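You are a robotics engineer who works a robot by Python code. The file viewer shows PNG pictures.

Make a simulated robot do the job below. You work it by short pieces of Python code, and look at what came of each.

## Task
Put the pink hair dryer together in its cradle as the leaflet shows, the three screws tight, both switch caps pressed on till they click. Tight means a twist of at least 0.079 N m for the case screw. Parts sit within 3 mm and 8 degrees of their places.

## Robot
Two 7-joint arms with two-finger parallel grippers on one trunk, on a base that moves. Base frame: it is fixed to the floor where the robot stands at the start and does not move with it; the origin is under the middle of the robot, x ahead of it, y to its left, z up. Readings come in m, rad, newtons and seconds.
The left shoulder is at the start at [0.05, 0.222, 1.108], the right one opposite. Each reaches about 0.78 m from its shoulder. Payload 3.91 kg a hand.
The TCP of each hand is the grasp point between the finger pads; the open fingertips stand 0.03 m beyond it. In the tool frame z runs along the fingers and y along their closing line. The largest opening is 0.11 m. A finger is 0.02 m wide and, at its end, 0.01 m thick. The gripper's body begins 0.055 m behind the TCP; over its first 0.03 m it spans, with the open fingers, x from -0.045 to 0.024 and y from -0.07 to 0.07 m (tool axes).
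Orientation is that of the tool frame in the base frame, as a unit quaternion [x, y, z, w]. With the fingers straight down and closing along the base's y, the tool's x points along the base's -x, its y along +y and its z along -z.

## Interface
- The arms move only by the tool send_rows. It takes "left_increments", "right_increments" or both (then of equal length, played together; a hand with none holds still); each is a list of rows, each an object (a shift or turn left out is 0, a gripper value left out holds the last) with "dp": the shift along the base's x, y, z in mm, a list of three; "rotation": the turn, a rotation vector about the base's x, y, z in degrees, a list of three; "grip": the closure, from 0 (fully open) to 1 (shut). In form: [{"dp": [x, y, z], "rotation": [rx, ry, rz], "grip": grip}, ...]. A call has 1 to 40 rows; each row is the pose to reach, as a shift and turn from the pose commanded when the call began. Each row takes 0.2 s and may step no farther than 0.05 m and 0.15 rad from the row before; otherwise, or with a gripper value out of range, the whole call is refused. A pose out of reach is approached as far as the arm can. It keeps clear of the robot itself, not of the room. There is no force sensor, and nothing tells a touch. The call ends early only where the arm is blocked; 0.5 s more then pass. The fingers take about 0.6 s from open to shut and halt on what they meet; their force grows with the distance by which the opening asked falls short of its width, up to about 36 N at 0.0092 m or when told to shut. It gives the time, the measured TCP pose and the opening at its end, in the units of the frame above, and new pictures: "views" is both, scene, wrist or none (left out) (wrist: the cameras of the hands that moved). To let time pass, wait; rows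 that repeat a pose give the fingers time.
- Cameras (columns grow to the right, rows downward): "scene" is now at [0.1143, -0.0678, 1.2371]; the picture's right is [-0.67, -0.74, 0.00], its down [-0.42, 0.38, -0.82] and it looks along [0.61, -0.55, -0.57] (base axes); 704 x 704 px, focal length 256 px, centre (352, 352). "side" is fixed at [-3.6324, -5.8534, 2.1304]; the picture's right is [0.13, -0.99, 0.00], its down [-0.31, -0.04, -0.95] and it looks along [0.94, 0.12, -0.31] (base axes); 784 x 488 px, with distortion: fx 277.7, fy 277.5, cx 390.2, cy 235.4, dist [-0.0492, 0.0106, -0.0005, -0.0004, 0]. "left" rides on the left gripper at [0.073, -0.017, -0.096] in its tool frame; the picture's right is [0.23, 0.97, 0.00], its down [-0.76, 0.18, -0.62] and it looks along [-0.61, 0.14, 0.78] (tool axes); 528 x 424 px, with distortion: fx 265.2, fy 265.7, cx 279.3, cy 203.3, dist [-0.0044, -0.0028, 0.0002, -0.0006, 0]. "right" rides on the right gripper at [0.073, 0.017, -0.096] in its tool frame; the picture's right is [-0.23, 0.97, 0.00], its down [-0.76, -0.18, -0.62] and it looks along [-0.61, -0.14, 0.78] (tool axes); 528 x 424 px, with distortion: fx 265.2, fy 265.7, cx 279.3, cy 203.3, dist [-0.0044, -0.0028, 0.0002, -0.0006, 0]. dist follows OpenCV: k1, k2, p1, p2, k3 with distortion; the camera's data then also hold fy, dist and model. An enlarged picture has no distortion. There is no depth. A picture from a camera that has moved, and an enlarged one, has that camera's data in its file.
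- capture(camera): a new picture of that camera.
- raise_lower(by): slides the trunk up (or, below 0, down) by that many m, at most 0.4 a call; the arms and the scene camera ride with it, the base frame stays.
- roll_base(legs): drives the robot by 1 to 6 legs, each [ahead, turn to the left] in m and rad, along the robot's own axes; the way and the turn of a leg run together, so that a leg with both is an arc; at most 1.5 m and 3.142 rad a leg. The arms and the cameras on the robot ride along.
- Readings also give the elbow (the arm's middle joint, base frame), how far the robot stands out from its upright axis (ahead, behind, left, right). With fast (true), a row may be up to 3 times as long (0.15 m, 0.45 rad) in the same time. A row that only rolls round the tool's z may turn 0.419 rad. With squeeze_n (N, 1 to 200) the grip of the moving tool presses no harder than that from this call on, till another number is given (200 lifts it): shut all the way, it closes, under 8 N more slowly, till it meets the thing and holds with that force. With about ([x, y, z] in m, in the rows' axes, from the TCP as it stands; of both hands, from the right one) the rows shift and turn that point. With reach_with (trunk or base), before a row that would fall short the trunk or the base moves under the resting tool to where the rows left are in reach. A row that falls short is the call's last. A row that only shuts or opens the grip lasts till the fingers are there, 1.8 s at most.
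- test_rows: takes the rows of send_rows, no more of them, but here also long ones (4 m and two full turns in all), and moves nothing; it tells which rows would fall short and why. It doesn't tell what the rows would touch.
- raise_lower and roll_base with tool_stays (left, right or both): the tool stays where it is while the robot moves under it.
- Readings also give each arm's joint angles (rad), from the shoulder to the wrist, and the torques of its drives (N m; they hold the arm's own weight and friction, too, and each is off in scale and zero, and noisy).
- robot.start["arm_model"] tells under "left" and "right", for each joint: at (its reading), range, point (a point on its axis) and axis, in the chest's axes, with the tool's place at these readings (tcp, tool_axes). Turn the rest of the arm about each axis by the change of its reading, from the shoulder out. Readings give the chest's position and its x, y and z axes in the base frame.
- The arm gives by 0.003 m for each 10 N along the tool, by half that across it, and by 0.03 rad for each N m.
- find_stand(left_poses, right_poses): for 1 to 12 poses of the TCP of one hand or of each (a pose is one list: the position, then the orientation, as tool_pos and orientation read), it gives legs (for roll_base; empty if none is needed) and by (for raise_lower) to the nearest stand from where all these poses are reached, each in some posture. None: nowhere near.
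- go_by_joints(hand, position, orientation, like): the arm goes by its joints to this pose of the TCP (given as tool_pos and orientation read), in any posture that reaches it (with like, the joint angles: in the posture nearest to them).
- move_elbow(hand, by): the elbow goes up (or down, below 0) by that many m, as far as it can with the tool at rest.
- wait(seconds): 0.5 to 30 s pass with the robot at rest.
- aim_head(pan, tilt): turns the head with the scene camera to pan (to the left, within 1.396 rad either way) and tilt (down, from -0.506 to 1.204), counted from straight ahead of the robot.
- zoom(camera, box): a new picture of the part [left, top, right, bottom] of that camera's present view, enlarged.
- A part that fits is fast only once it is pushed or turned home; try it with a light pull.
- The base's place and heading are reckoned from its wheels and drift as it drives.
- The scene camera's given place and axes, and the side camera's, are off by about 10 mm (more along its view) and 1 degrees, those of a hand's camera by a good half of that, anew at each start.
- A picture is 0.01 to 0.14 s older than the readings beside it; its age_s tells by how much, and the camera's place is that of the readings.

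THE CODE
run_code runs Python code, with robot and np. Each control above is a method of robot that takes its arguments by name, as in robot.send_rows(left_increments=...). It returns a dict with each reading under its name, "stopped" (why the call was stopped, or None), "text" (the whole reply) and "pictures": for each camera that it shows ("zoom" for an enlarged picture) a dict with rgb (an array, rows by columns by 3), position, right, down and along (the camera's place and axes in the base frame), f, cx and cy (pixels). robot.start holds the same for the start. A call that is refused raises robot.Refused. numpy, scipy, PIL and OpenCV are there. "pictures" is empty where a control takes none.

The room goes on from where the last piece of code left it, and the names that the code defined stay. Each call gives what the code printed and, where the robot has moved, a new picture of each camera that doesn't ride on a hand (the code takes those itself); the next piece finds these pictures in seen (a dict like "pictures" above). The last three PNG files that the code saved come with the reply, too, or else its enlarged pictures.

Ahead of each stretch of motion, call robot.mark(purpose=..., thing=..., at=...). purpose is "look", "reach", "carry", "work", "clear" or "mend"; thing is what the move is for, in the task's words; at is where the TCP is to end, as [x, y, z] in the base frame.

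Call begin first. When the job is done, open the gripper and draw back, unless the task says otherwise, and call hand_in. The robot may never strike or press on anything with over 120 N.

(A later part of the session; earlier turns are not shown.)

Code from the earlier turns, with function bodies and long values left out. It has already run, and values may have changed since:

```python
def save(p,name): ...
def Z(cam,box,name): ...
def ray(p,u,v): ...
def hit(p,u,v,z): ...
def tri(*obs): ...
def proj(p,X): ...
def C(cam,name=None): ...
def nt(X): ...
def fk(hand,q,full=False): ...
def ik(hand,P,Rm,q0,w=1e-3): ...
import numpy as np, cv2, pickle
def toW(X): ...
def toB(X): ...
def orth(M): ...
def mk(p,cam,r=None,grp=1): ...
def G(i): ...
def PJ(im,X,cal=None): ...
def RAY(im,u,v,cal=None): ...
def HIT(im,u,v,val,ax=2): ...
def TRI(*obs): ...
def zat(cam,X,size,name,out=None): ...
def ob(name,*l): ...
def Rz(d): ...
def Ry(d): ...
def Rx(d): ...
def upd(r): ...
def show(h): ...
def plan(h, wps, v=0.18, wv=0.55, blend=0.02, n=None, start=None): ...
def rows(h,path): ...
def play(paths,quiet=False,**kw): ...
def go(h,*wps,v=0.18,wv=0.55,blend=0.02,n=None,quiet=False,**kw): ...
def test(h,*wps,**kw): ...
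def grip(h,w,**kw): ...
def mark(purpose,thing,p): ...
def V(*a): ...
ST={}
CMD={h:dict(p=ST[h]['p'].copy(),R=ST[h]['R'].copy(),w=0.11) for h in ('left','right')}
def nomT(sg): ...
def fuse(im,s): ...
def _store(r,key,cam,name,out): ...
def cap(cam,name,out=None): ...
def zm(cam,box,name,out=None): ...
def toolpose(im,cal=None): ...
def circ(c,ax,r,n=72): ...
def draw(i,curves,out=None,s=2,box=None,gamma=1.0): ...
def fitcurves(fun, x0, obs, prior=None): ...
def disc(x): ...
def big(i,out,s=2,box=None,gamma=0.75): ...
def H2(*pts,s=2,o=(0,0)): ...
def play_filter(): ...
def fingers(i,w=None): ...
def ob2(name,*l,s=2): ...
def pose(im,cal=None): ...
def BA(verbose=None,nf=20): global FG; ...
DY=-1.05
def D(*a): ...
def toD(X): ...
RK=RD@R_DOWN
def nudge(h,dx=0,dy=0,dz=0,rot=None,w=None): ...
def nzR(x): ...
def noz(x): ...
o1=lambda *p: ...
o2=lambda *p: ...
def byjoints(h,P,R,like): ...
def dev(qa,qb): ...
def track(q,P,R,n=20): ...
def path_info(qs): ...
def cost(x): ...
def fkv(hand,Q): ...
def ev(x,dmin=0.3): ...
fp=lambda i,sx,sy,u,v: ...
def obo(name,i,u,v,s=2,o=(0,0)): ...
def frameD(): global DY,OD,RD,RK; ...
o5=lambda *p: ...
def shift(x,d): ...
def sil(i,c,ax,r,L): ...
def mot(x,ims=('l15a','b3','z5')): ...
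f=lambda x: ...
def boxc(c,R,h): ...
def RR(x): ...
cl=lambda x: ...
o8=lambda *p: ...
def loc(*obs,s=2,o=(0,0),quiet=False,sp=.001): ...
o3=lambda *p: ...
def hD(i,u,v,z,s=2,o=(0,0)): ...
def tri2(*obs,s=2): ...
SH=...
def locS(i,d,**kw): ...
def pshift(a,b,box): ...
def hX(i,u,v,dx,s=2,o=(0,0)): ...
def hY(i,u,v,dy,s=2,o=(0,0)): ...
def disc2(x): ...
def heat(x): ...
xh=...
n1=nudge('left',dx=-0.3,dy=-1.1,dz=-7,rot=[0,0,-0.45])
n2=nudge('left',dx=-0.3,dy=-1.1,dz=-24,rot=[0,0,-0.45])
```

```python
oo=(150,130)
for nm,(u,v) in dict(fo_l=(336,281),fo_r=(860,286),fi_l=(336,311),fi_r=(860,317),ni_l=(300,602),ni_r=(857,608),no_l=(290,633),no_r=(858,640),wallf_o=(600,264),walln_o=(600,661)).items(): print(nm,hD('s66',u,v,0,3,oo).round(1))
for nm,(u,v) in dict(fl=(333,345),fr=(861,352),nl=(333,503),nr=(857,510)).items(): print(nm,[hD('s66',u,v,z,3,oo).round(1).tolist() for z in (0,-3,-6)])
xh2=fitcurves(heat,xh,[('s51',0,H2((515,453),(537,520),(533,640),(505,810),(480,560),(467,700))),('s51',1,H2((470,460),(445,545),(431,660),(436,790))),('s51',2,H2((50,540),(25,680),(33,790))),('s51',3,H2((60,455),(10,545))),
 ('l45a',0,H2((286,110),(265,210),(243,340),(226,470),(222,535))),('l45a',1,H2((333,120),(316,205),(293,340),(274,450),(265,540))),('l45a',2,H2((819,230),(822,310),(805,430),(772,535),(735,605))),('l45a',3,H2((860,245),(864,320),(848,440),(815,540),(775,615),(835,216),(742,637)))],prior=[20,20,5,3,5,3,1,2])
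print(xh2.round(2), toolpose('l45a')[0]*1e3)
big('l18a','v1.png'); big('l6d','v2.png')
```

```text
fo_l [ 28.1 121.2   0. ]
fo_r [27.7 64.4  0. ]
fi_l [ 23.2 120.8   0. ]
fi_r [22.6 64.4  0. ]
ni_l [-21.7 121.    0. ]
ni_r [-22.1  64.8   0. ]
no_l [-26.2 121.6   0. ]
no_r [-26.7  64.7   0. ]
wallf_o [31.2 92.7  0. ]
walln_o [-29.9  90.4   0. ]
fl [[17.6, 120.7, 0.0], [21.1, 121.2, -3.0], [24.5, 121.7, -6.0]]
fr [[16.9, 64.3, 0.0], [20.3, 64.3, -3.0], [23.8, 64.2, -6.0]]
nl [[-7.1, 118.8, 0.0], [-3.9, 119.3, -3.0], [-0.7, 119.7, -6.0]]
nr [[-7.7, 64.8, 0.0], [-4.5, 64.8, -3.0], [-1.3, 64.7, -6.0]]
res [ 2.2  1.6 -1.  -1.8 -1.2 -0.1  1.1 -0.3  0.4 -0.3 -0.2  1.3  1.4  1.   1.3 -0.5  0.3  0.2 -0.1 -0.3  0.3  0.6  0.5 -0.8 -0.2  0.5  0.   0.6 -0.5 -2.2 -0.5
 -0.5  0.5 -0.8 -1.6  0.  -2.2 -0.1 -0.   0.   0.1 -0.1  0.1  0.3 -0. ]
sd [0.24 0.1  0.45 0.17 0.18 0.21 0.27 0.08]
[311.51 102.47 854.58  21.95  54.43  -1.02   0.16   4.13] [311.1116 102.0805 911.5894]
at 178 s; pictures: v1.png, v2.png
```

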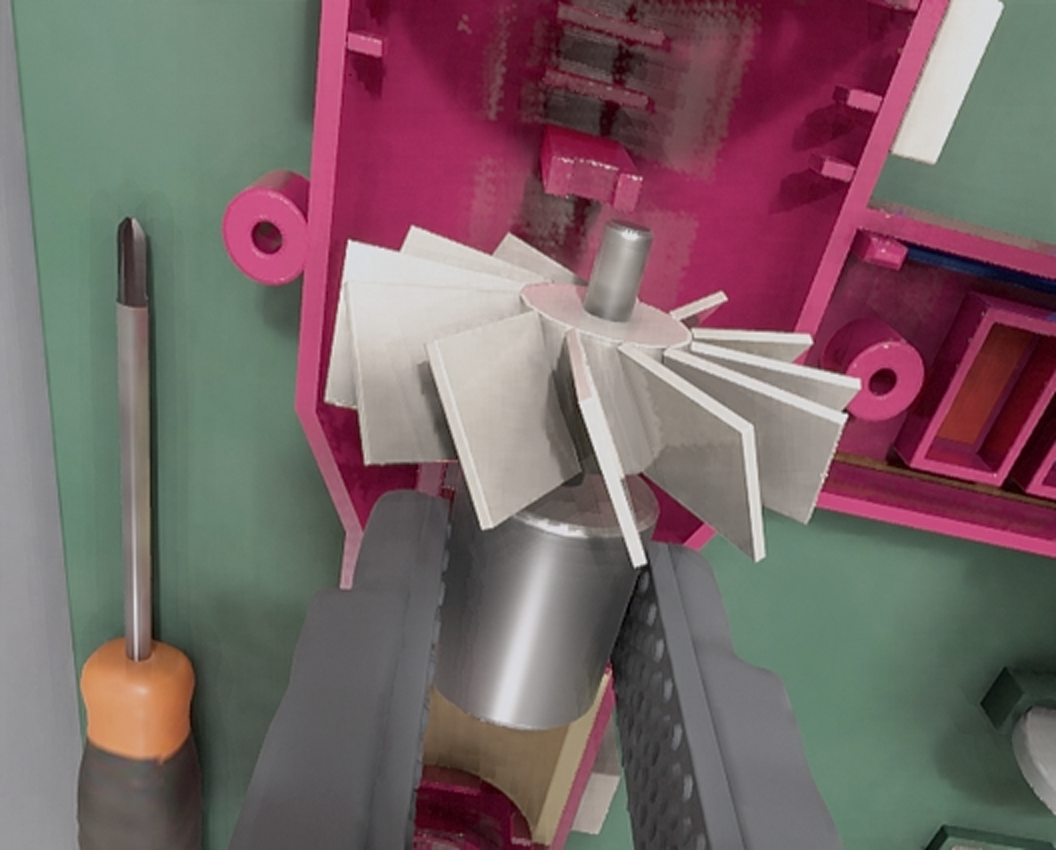

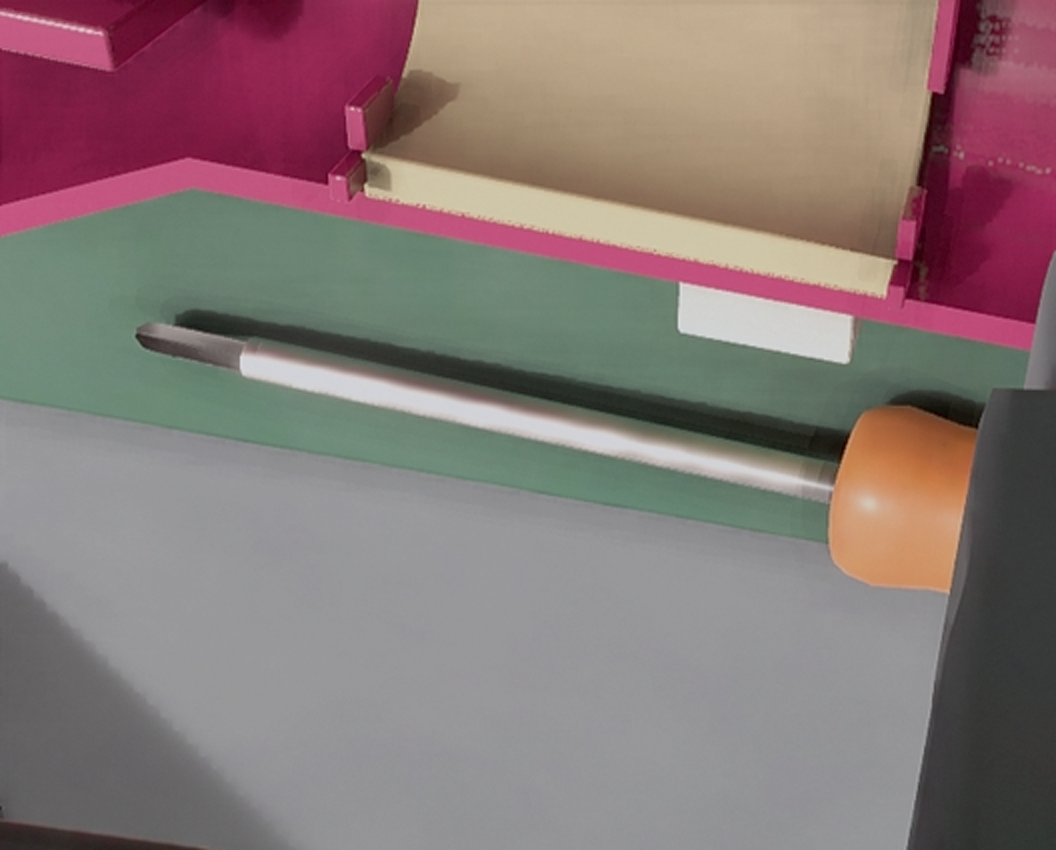

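```python
go('left',(V(312.0,103,891),RK,0.066),v=0.06)
grip('left',0.0,squeeze_n=20)
zat('left',V(312.6,102.7,862),0.11,'l45b'); print(toolpose('l45b')[0]*1e3)
mark('carry','heater coil',D(0,92.8,36))
go('left',(V(312,103,925),RK),(V(350,85,960),RK),(D(-15,93,90),RK),(D(-0.6,92.6,80),RK),(D(-0.6,92.6,62),RK),v=0.2)
zat('left',D(-8,93,12),0.125,'l46a'); zm('scene',[285,290,402,407],'s68')
big('l45b','v1.png',gamma=1); big('l46a','v2.png',gamma=.85); big('s68','v3.png',s=3,box=[150,50,620,420],gamma=.85)
```

```text
left t 179.4 p [311.6 102.5 890.9] err [-0.4 -0.5 -0.1] rerr [ 0.13 -0.09  0.14] w 65.9 q [ 1.67  0.64 -1.78  2.25 -1.6   1.41 -1.56] chest [   0.5   -0.2 1108.7]
left t 180.5 p [311.8 102.6 891.1] err [-0.2 -0.4  0.1] rerr [0.23 0.04 0.  ] w 54.1 q [ 1.67  0.64 -1.78  2.25 -1.6   1.41 -1.57] chest [   0.4   -0.2 1108.7]
[311.1141 102.7652 891.3116]
left t 182.8 p [489.6  23.3 942.2] err [ 0.1  0.7 -1.2] rerr [ 0.25 -0.07  0.  ] w 54.1 q [ 1.7   0.22 -1.68  1.34 -1.44  1.53 -2.06] chest [  -0.5    1.4 1108.7]
at 183 s; pictures: scene, side, v1.png, v2.png, v3.png
```

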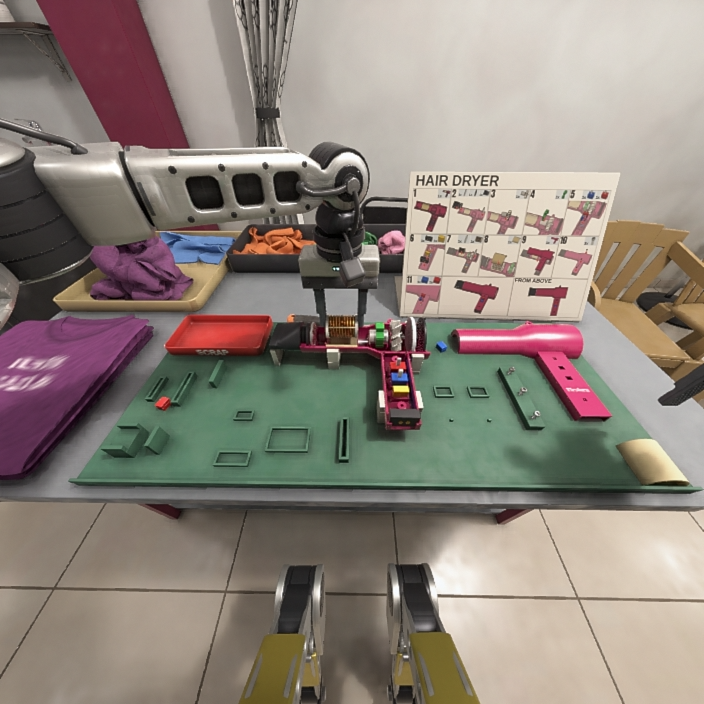

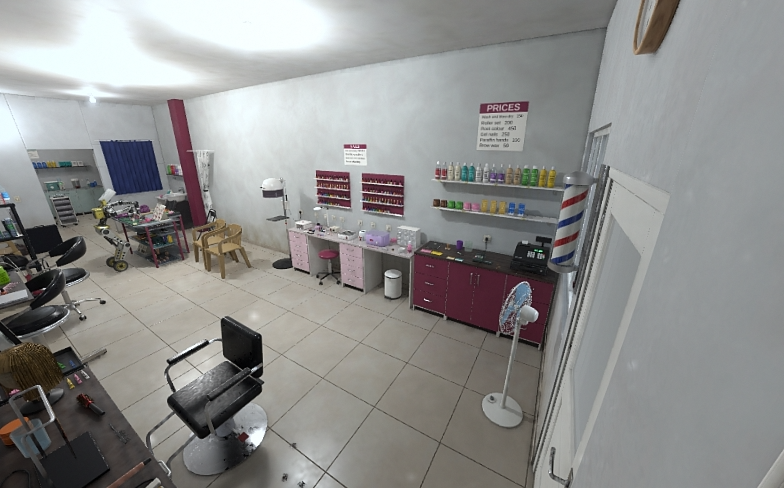

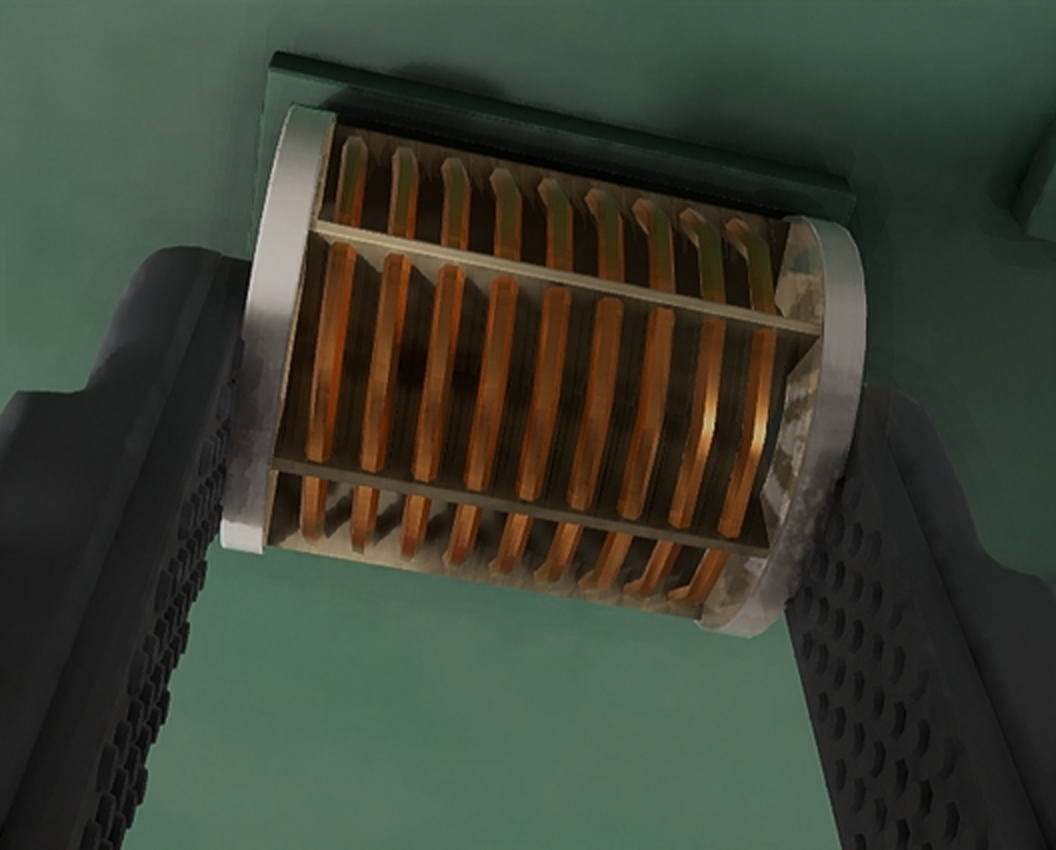

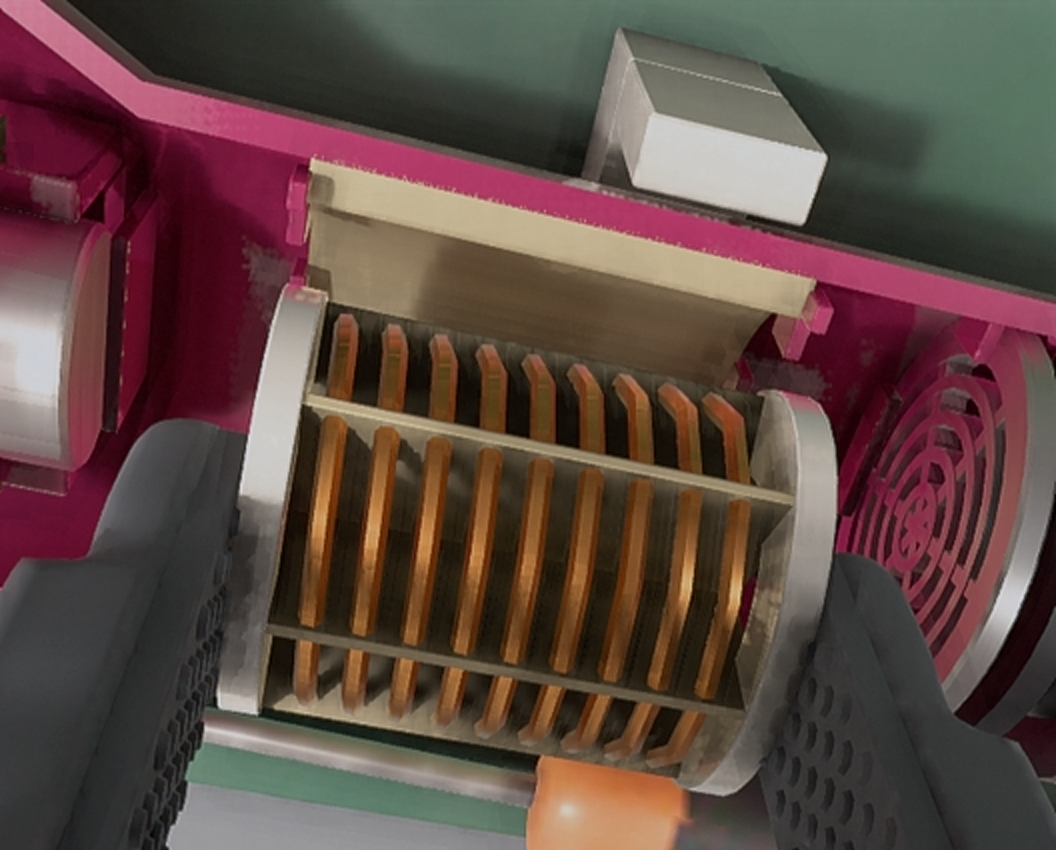

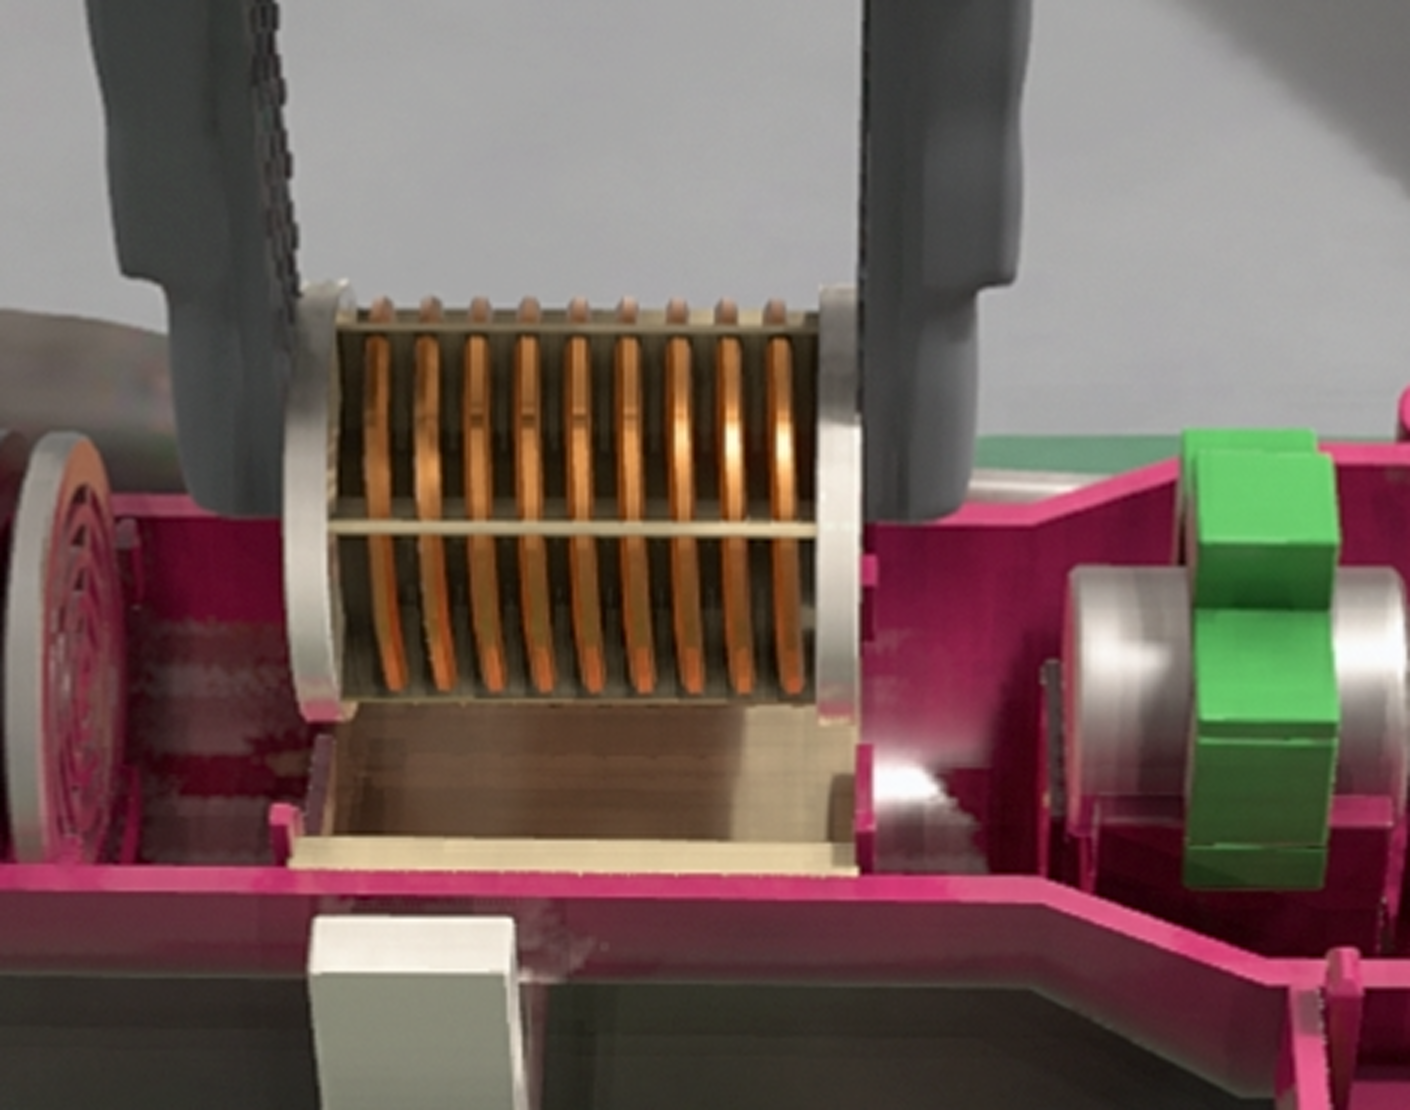

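```python
SH.update(mo_nr=(-27.1,64.6,0),mo_nl=(-27.1,121.2,0),mi_nr=(-22.4,64.6,0),mi_nl=(-22.4,121.2,0),mo_fr=(27.1,64.6,0),mo_fl=(27.1,121.2,0),mi_fr=(22.4,64.6,0),mi_fl=(22.4,121.2,0))
locS('l46a',dict(mo_nr=(311,158),mo_nl=(817,279),mi_nr=(306,205),mi_nl=(799,317)))
oo=(150,50)
locS('s68',dict(mi_nl=(298,838),mi_nr=(857,844),mo_nl=(290,868),mo_nr=(858,875)),s=3,o=oo)
xh3=fitcurves(heat,np.r_[D(0,92.8,25)*1e3,21.95,54.5,DY,0,4.1],[('l46a',0,H2((282,295),(256,400),(240,500),(222,640),(218,700))),('l46a',1,H2((324,300),(305,390),(282,540),(266,630),(259,710))),('l46a',2,H2((790,405),(795,490),(780,600),(748,710))),('l46a',3,H2((830,430),(836,500),(828,590),(790,700),(750,780),(802,394),(725,796))),
 ('s68',0,o3((860,300),(860,500),(856,700),(858,286),(853,725))),('s68',1,o3((819,300),(817,520),(818,700))),('s68',2,o3((335,320),(329,450),(330,600),(340,700))),('s68',3,o3((297,300),(285,420),(286,580),(298,700)))],prior=[5,5,5,.15,.5,2,1,.3])
print(xh3.round(2),toD(V(*xh3[:3])).round(2))
draw('l46a',heat(xh3),'v1.png')
```

```text
adj [-0.01  0.    0.02] [-0.02 -0.47 -0.1 ] res [ 0.   0.8 -0.6 -1.1 -0.3  0.1  0.7  0.1]
tool in D [-0.41 92.37 61.4 ] cmd [-0.6 92.6 62. ]
adj [-0.  0.  0.] [-0.27 -0.18 -0.17] res [-0.7  0.1  0.2 -0.7  0.5  0.9 -0.  -0.2]
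res [ 0.5 -0.2  0.4  0.4 -0.1 -0.3 -0.1  1.1 -0.4  0.3  1.2 -0.7 -0.7  0.2 -0.5 -0.2  1.2 -1.9  0.6  0.5  0.6 -0.7 -0.8 -0.1 -0.1 -0.6  0.6  0.2  0.9  0.4 -0.5
 -0.1  0.   0.6  0.4  0.3  0.4  0.2 -0.1 -0.2  0.9  0.7 -0.  -0.1 -0.2]
sd [0.29 0.09 0.45 0.13 0.19 0.25 0.25 0.08]
[491.18  22.36 905.21  22.09  54.85  -1.27  -0.11   4.05] [ 1.1  92.4  23.82]
at 183 s; pictures: v1.png
```

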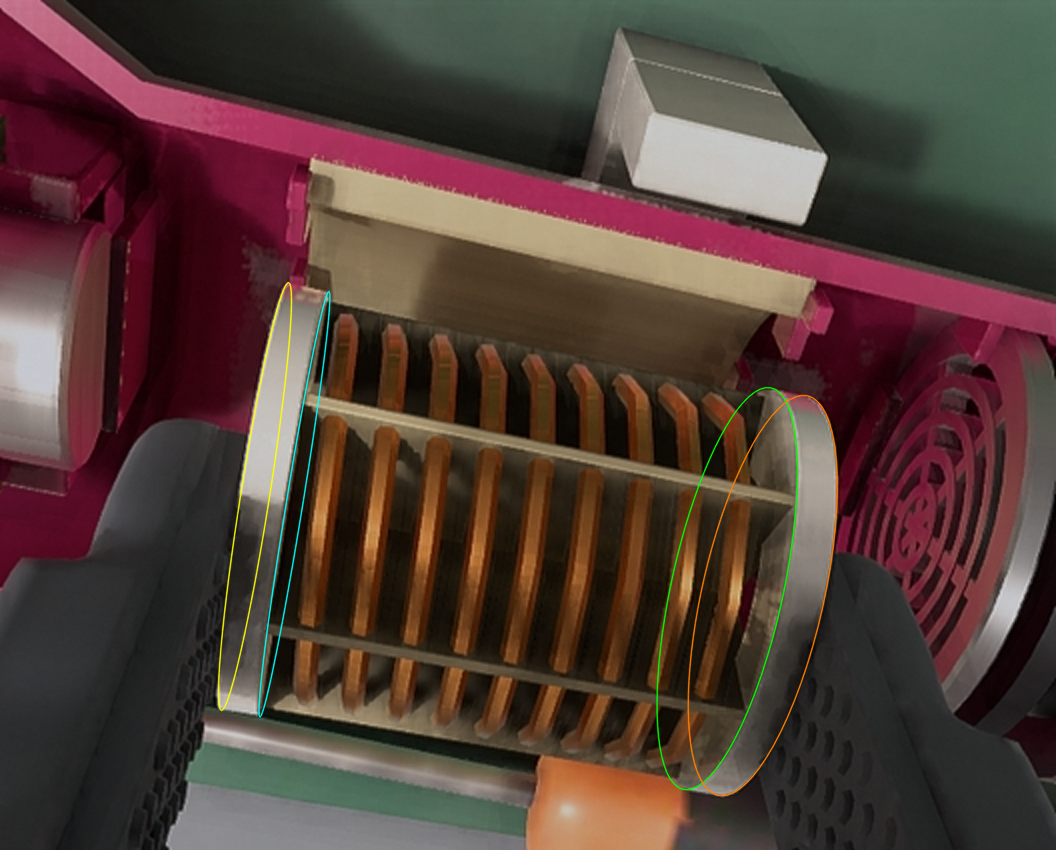

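```python
go('left',nudge('left',dx=-0.5,dy=0.5,dz=-7),nudge('left',dx=-0.5,dy=0.5,dz=-20),v=0.02,blend=0.002); print(ST['left']['tq'])
zat('left',D(-8,93,5),0.125,'l47a'); zm('scene',[285,290,402,407],'s69')
big('l47a','v2.png',gamma=.85); big('s69','v3.png',s=3,box=[150,50,620,420],gamma=.85)
```

```text
left t 184.7 p [488.3  22.4 922.5] err [-0.7 -0.7 -0.9] rerr [0.23 0.04 0.  ] w 54.1 q [ 1.66  0.22 -1.69  1.34 -1.46  1.5  -2.05] chest [  -0.4    1.4 1108.7]
[13.52  0.23  5.42 -0.83 -0.06 -0.11 -0.06]
at 185 s; pictures: scene, side, v2.png, v3.png
```

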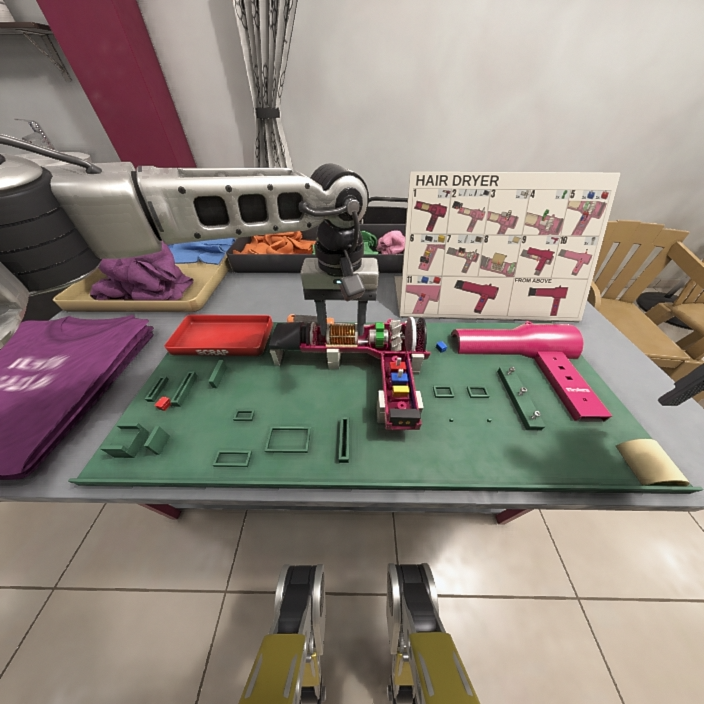

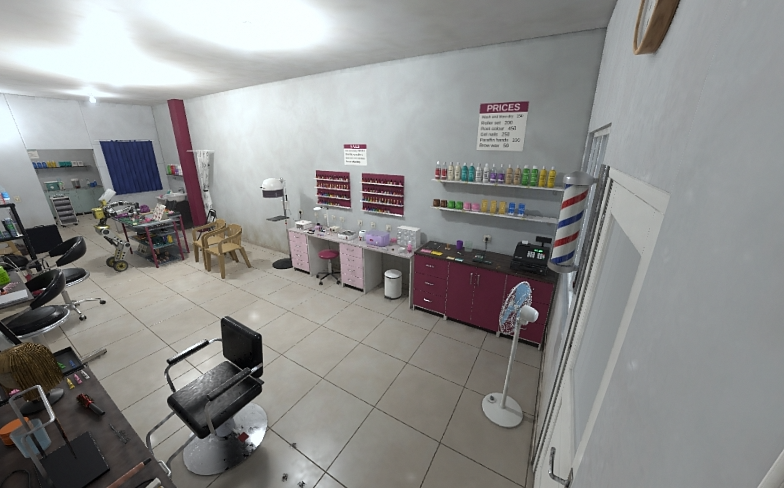

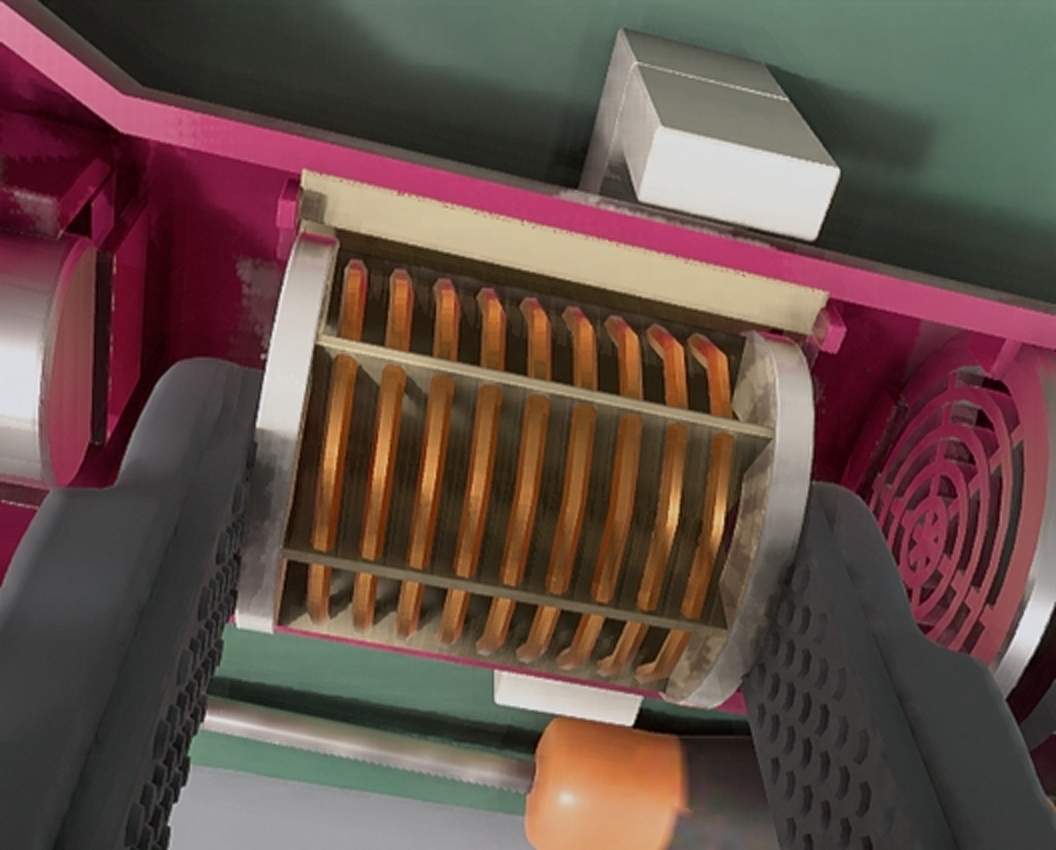

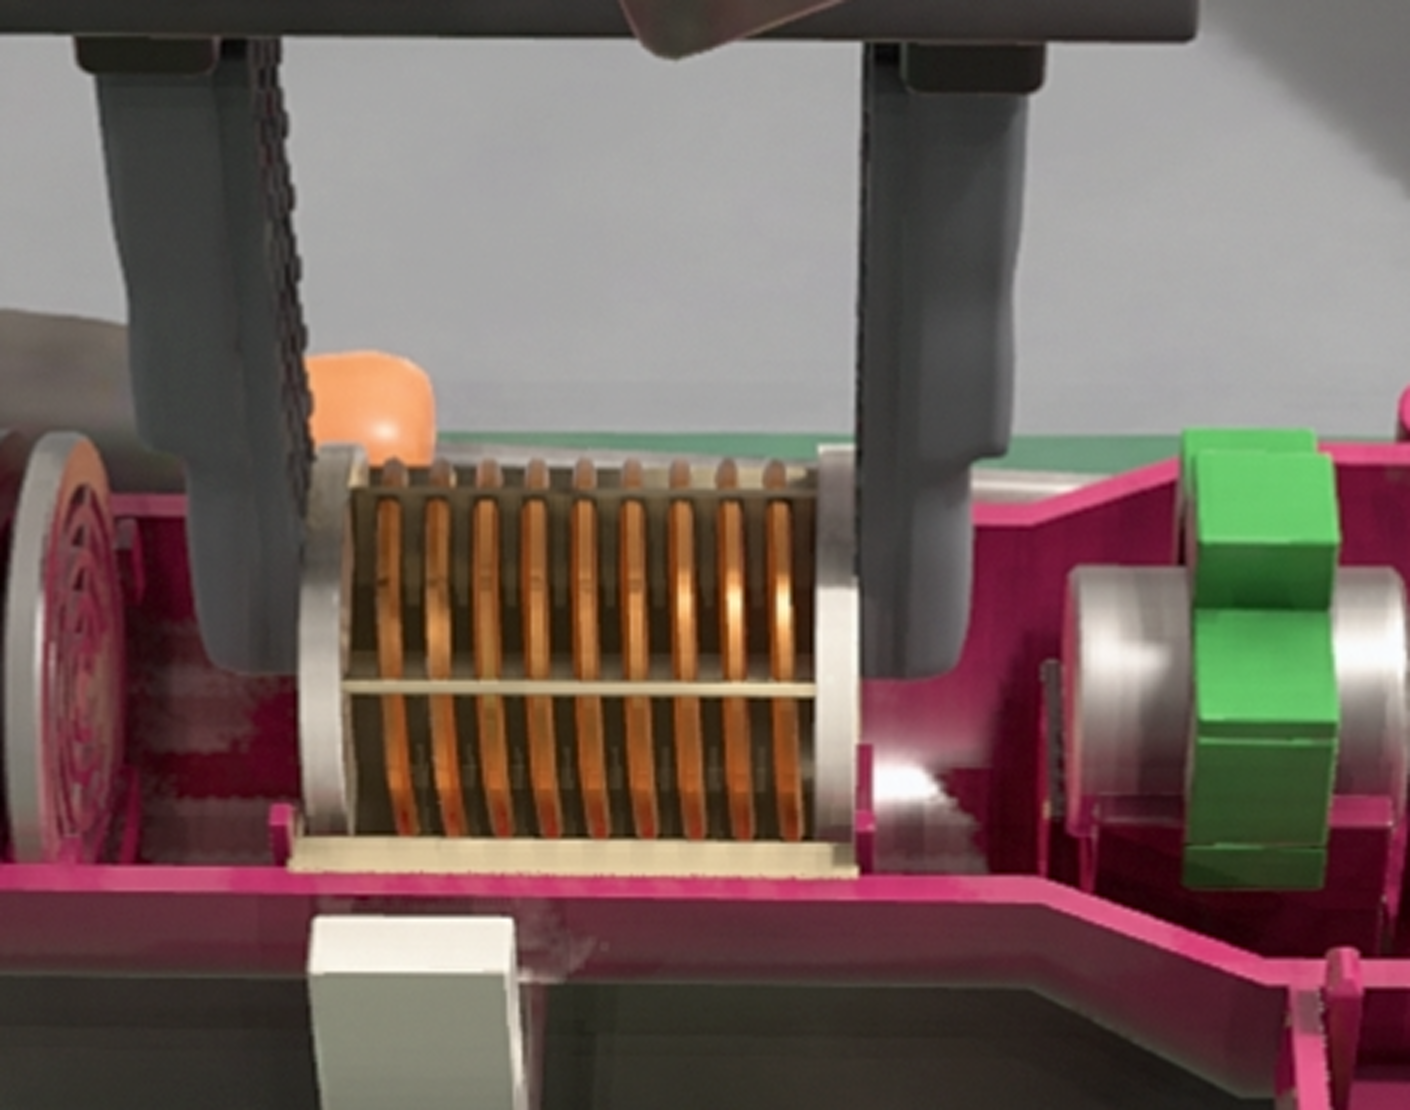

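```python
go('left',nudge('left',dy=0.25,dz=-9.5),v=0.013); print(ST['left']['tq'])
print(toD(ST['left']['p']))
go('left',nudge('left',dz=3.8),v=0.02,n=2)
mark('clear','heater coil',V(400,215,975))
grip('left',0.064)
zat('left',D(-8,93,5),0.125,'l48a'); big('l48a','v1.png',gamma=.85)
zat('right',V(270,-410,850),0.11,'r48a'); big('r48a','v2.png',gamma=.9)
zat('scene',V(270,-410,845),0.09,'s70'); big('s70','v3.png',gamma=1)
```

```text
left t 186.1 p [489.8  23.7 918.3] err [0.8 0.3 4.4] rerr [ 0.02 -0.11  0.  ] w 54.1 q [ 1.66  0.23 -1.7   1.35 -1.47  1.49 -2.05] chest [  -1.     1.4 1108.8]
[10.6   0.85  3.18 -0.47 -0.21 -0.07 -0.01]
[-0.3281 93.662  36.9023]
left t 186.8 p [489.9  23.9 918.4] err [0.9 0.6 0.7] rerr [0. 0. 0.] w 54.1 q [ 1.67  0.22 -1.72  1.35 -1.45  1.47 -2.05] chest [  -0.5    1.4 1108.5]
left t 187.7 p [489.8  23.8 918.4] err [0.8 0.4 0.7] rerr [ 0.02 -0.11 -0.11] w 64.1 q [ 1.67  0.22 -1.72  1.35 -1.45  1.47 -2.05] chest [  -0.5    1.4 1108.6]
at 188 s; pictures: scene, side, v1.png, v2.png, v3.png
```

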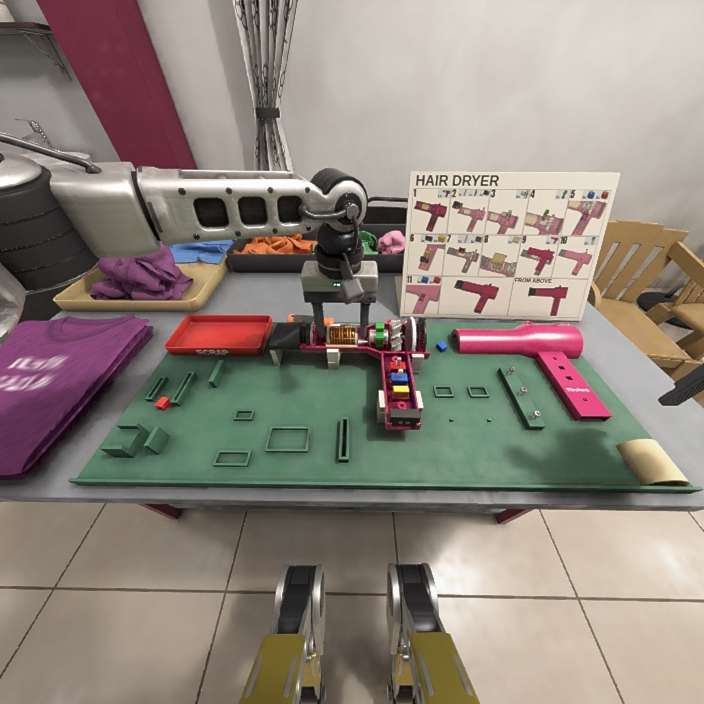

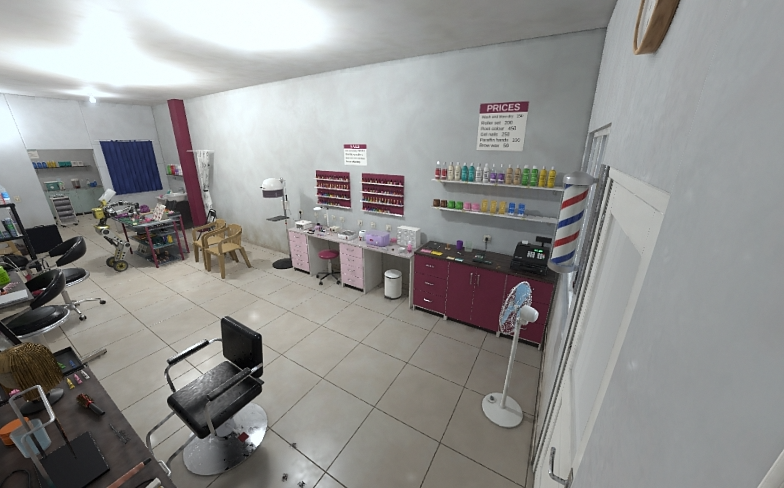

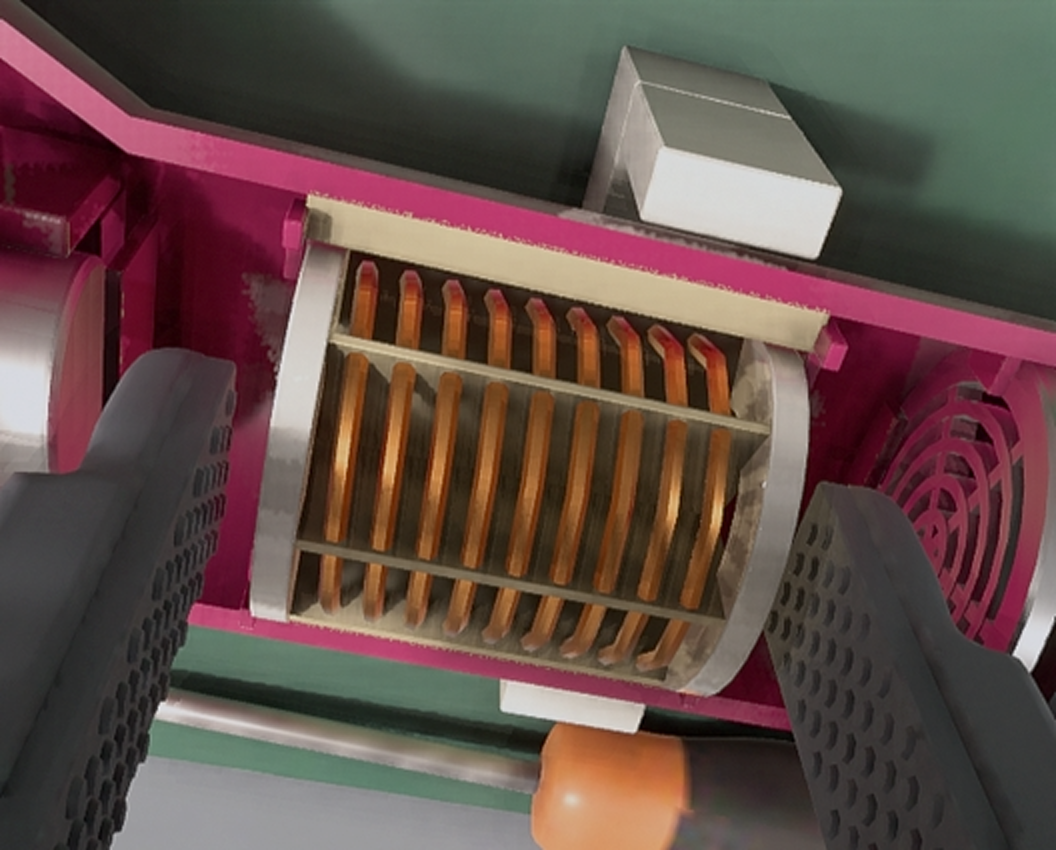

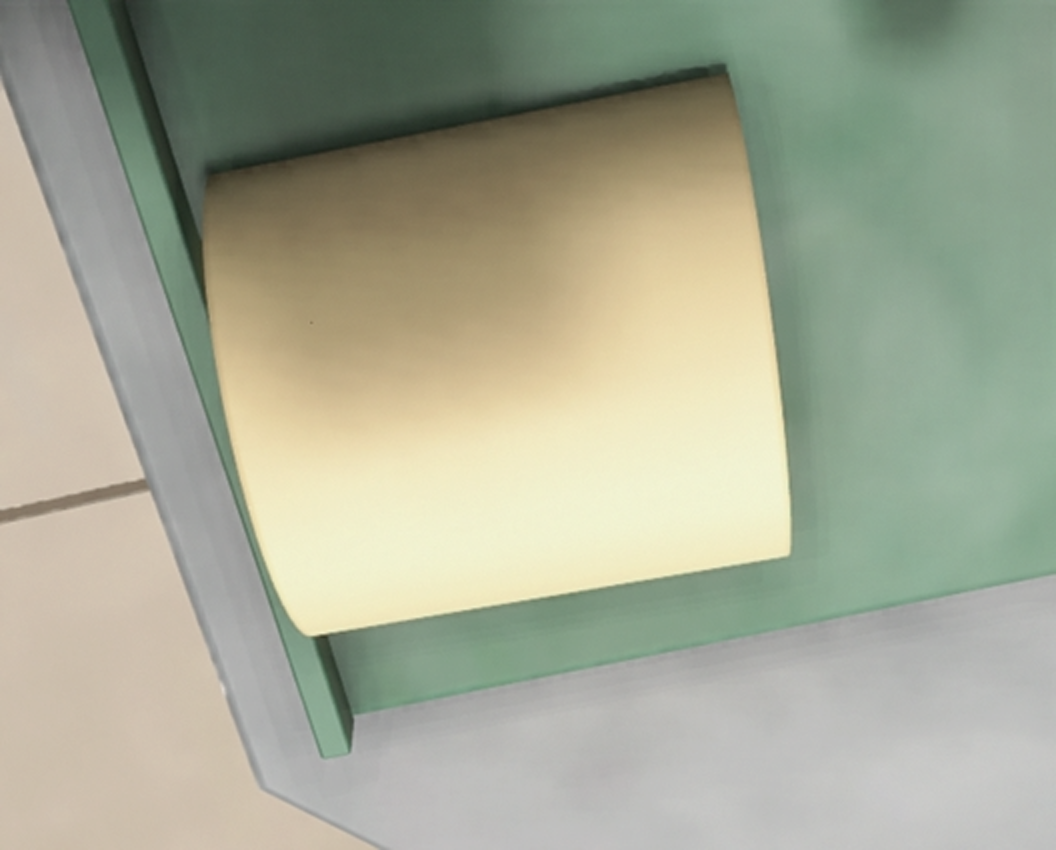

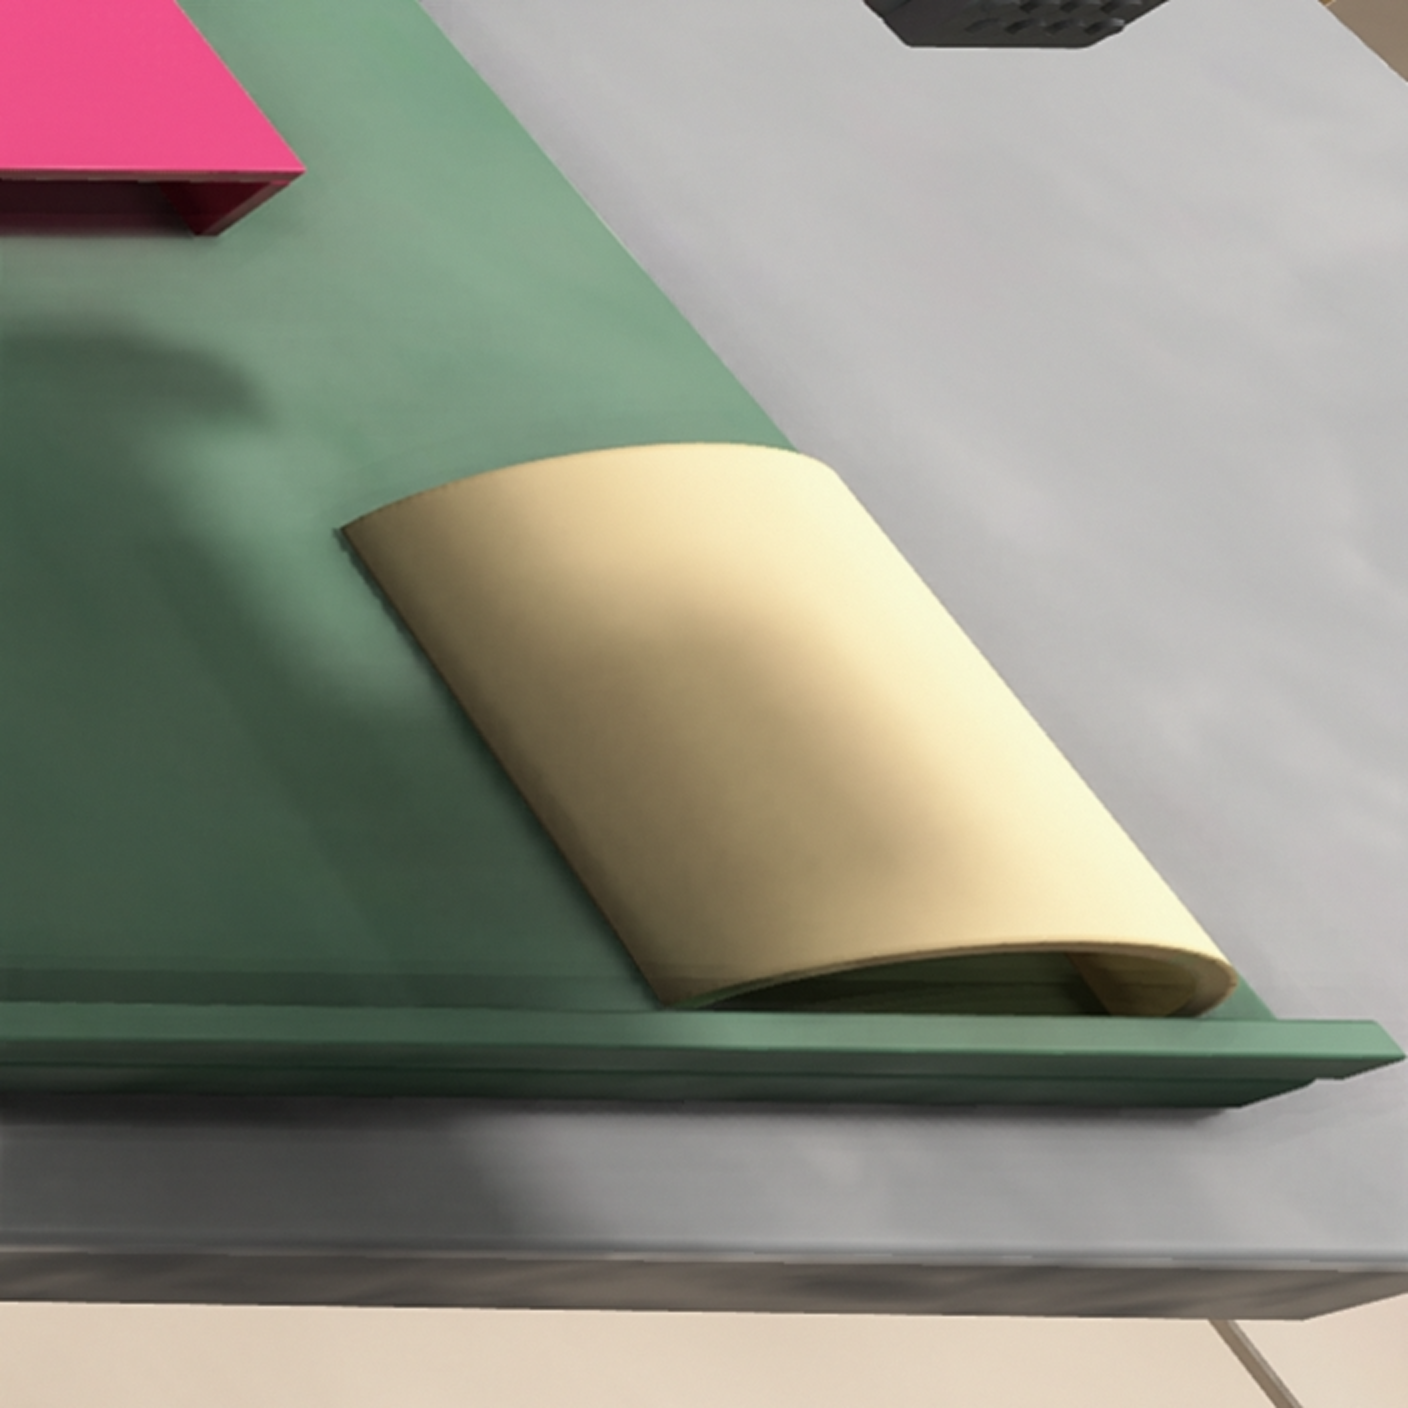

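```python
def mica(x):
    c=V(*x[:3]);R=Rz(x[5])@Rx(x[6] if len(x)>6 else 0)@Ry(x[7] if len(x)>7 else 0);r=x[3];L=x[4]/2  # axis along local x
    t=np.radians(np.linspace(0,180,61))
    arc=lambda s:c+np.stack([s*L+0*t,r*np.cos(t),r*np.sin(t)],1)@R.T/1e3
    ln=lambda y:c+np.array([[-L,y,0],[L,y,0]])@R.T/1e3
    return [arc(-1),arc(1),ln(r),ln(-r),c+R@V(-L,r,0),c+R@V(L,r,0),c+R@V(-L,-r,0),c+R@V(L,-r,0)]
xm=fitcurves(mica,[270,-410,833,26.5,55.5,-1],[('r48a',4,H2((207,175))),('r48a',5,H2((727,71))),('r48a',0,H2((203,250),(218,380),(250,520),(290,620),(315,636))),('r48a',1,H2((742,115),(765,260),(785,430),(791,530),(787,556))),
 ('s70',5,H2((342,530))),('s70',4,H2((668,1007))),('s70',1,H2((430,490),(560,455),(700,443),(800,453))),('s70',0,H2((760,972),(900,945),(1060,936),(1200,950),(1238,978)))],prior=[20,20,1,2,3,5])
print(xm.round(2), toolpose('r48a')[0]*1e3)
draw('r48a',mica(xm)[:4],'v1.png'); draw('s70',mica(xm)[:4],'v2.png',s=2,box=[130,180,704,560])
```

```text
res [ 0.3  0.6  0.2  1.   0.3 -0.1 -0.5 -0.6 -0.4  2.   1.3  0.8  0.2  0.1 -0.8 -1.8 -1.3 -1.7 -1.2 -0.  -0.9 -0.6  1.3  2.1  0.5 -0.8 -0.1 -0.1  0.  -0.2 -0.3
 -0.2 -0.5]
sd [0.06 0.15 0.21 0.09 0.12 0.14]
[ 267.96 -409.97  832.76   25.93   54.79   -3.57] [ 269.4181 -406.2006  945.4853]
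at 188 s; pictures: v1.png, v2.png
```

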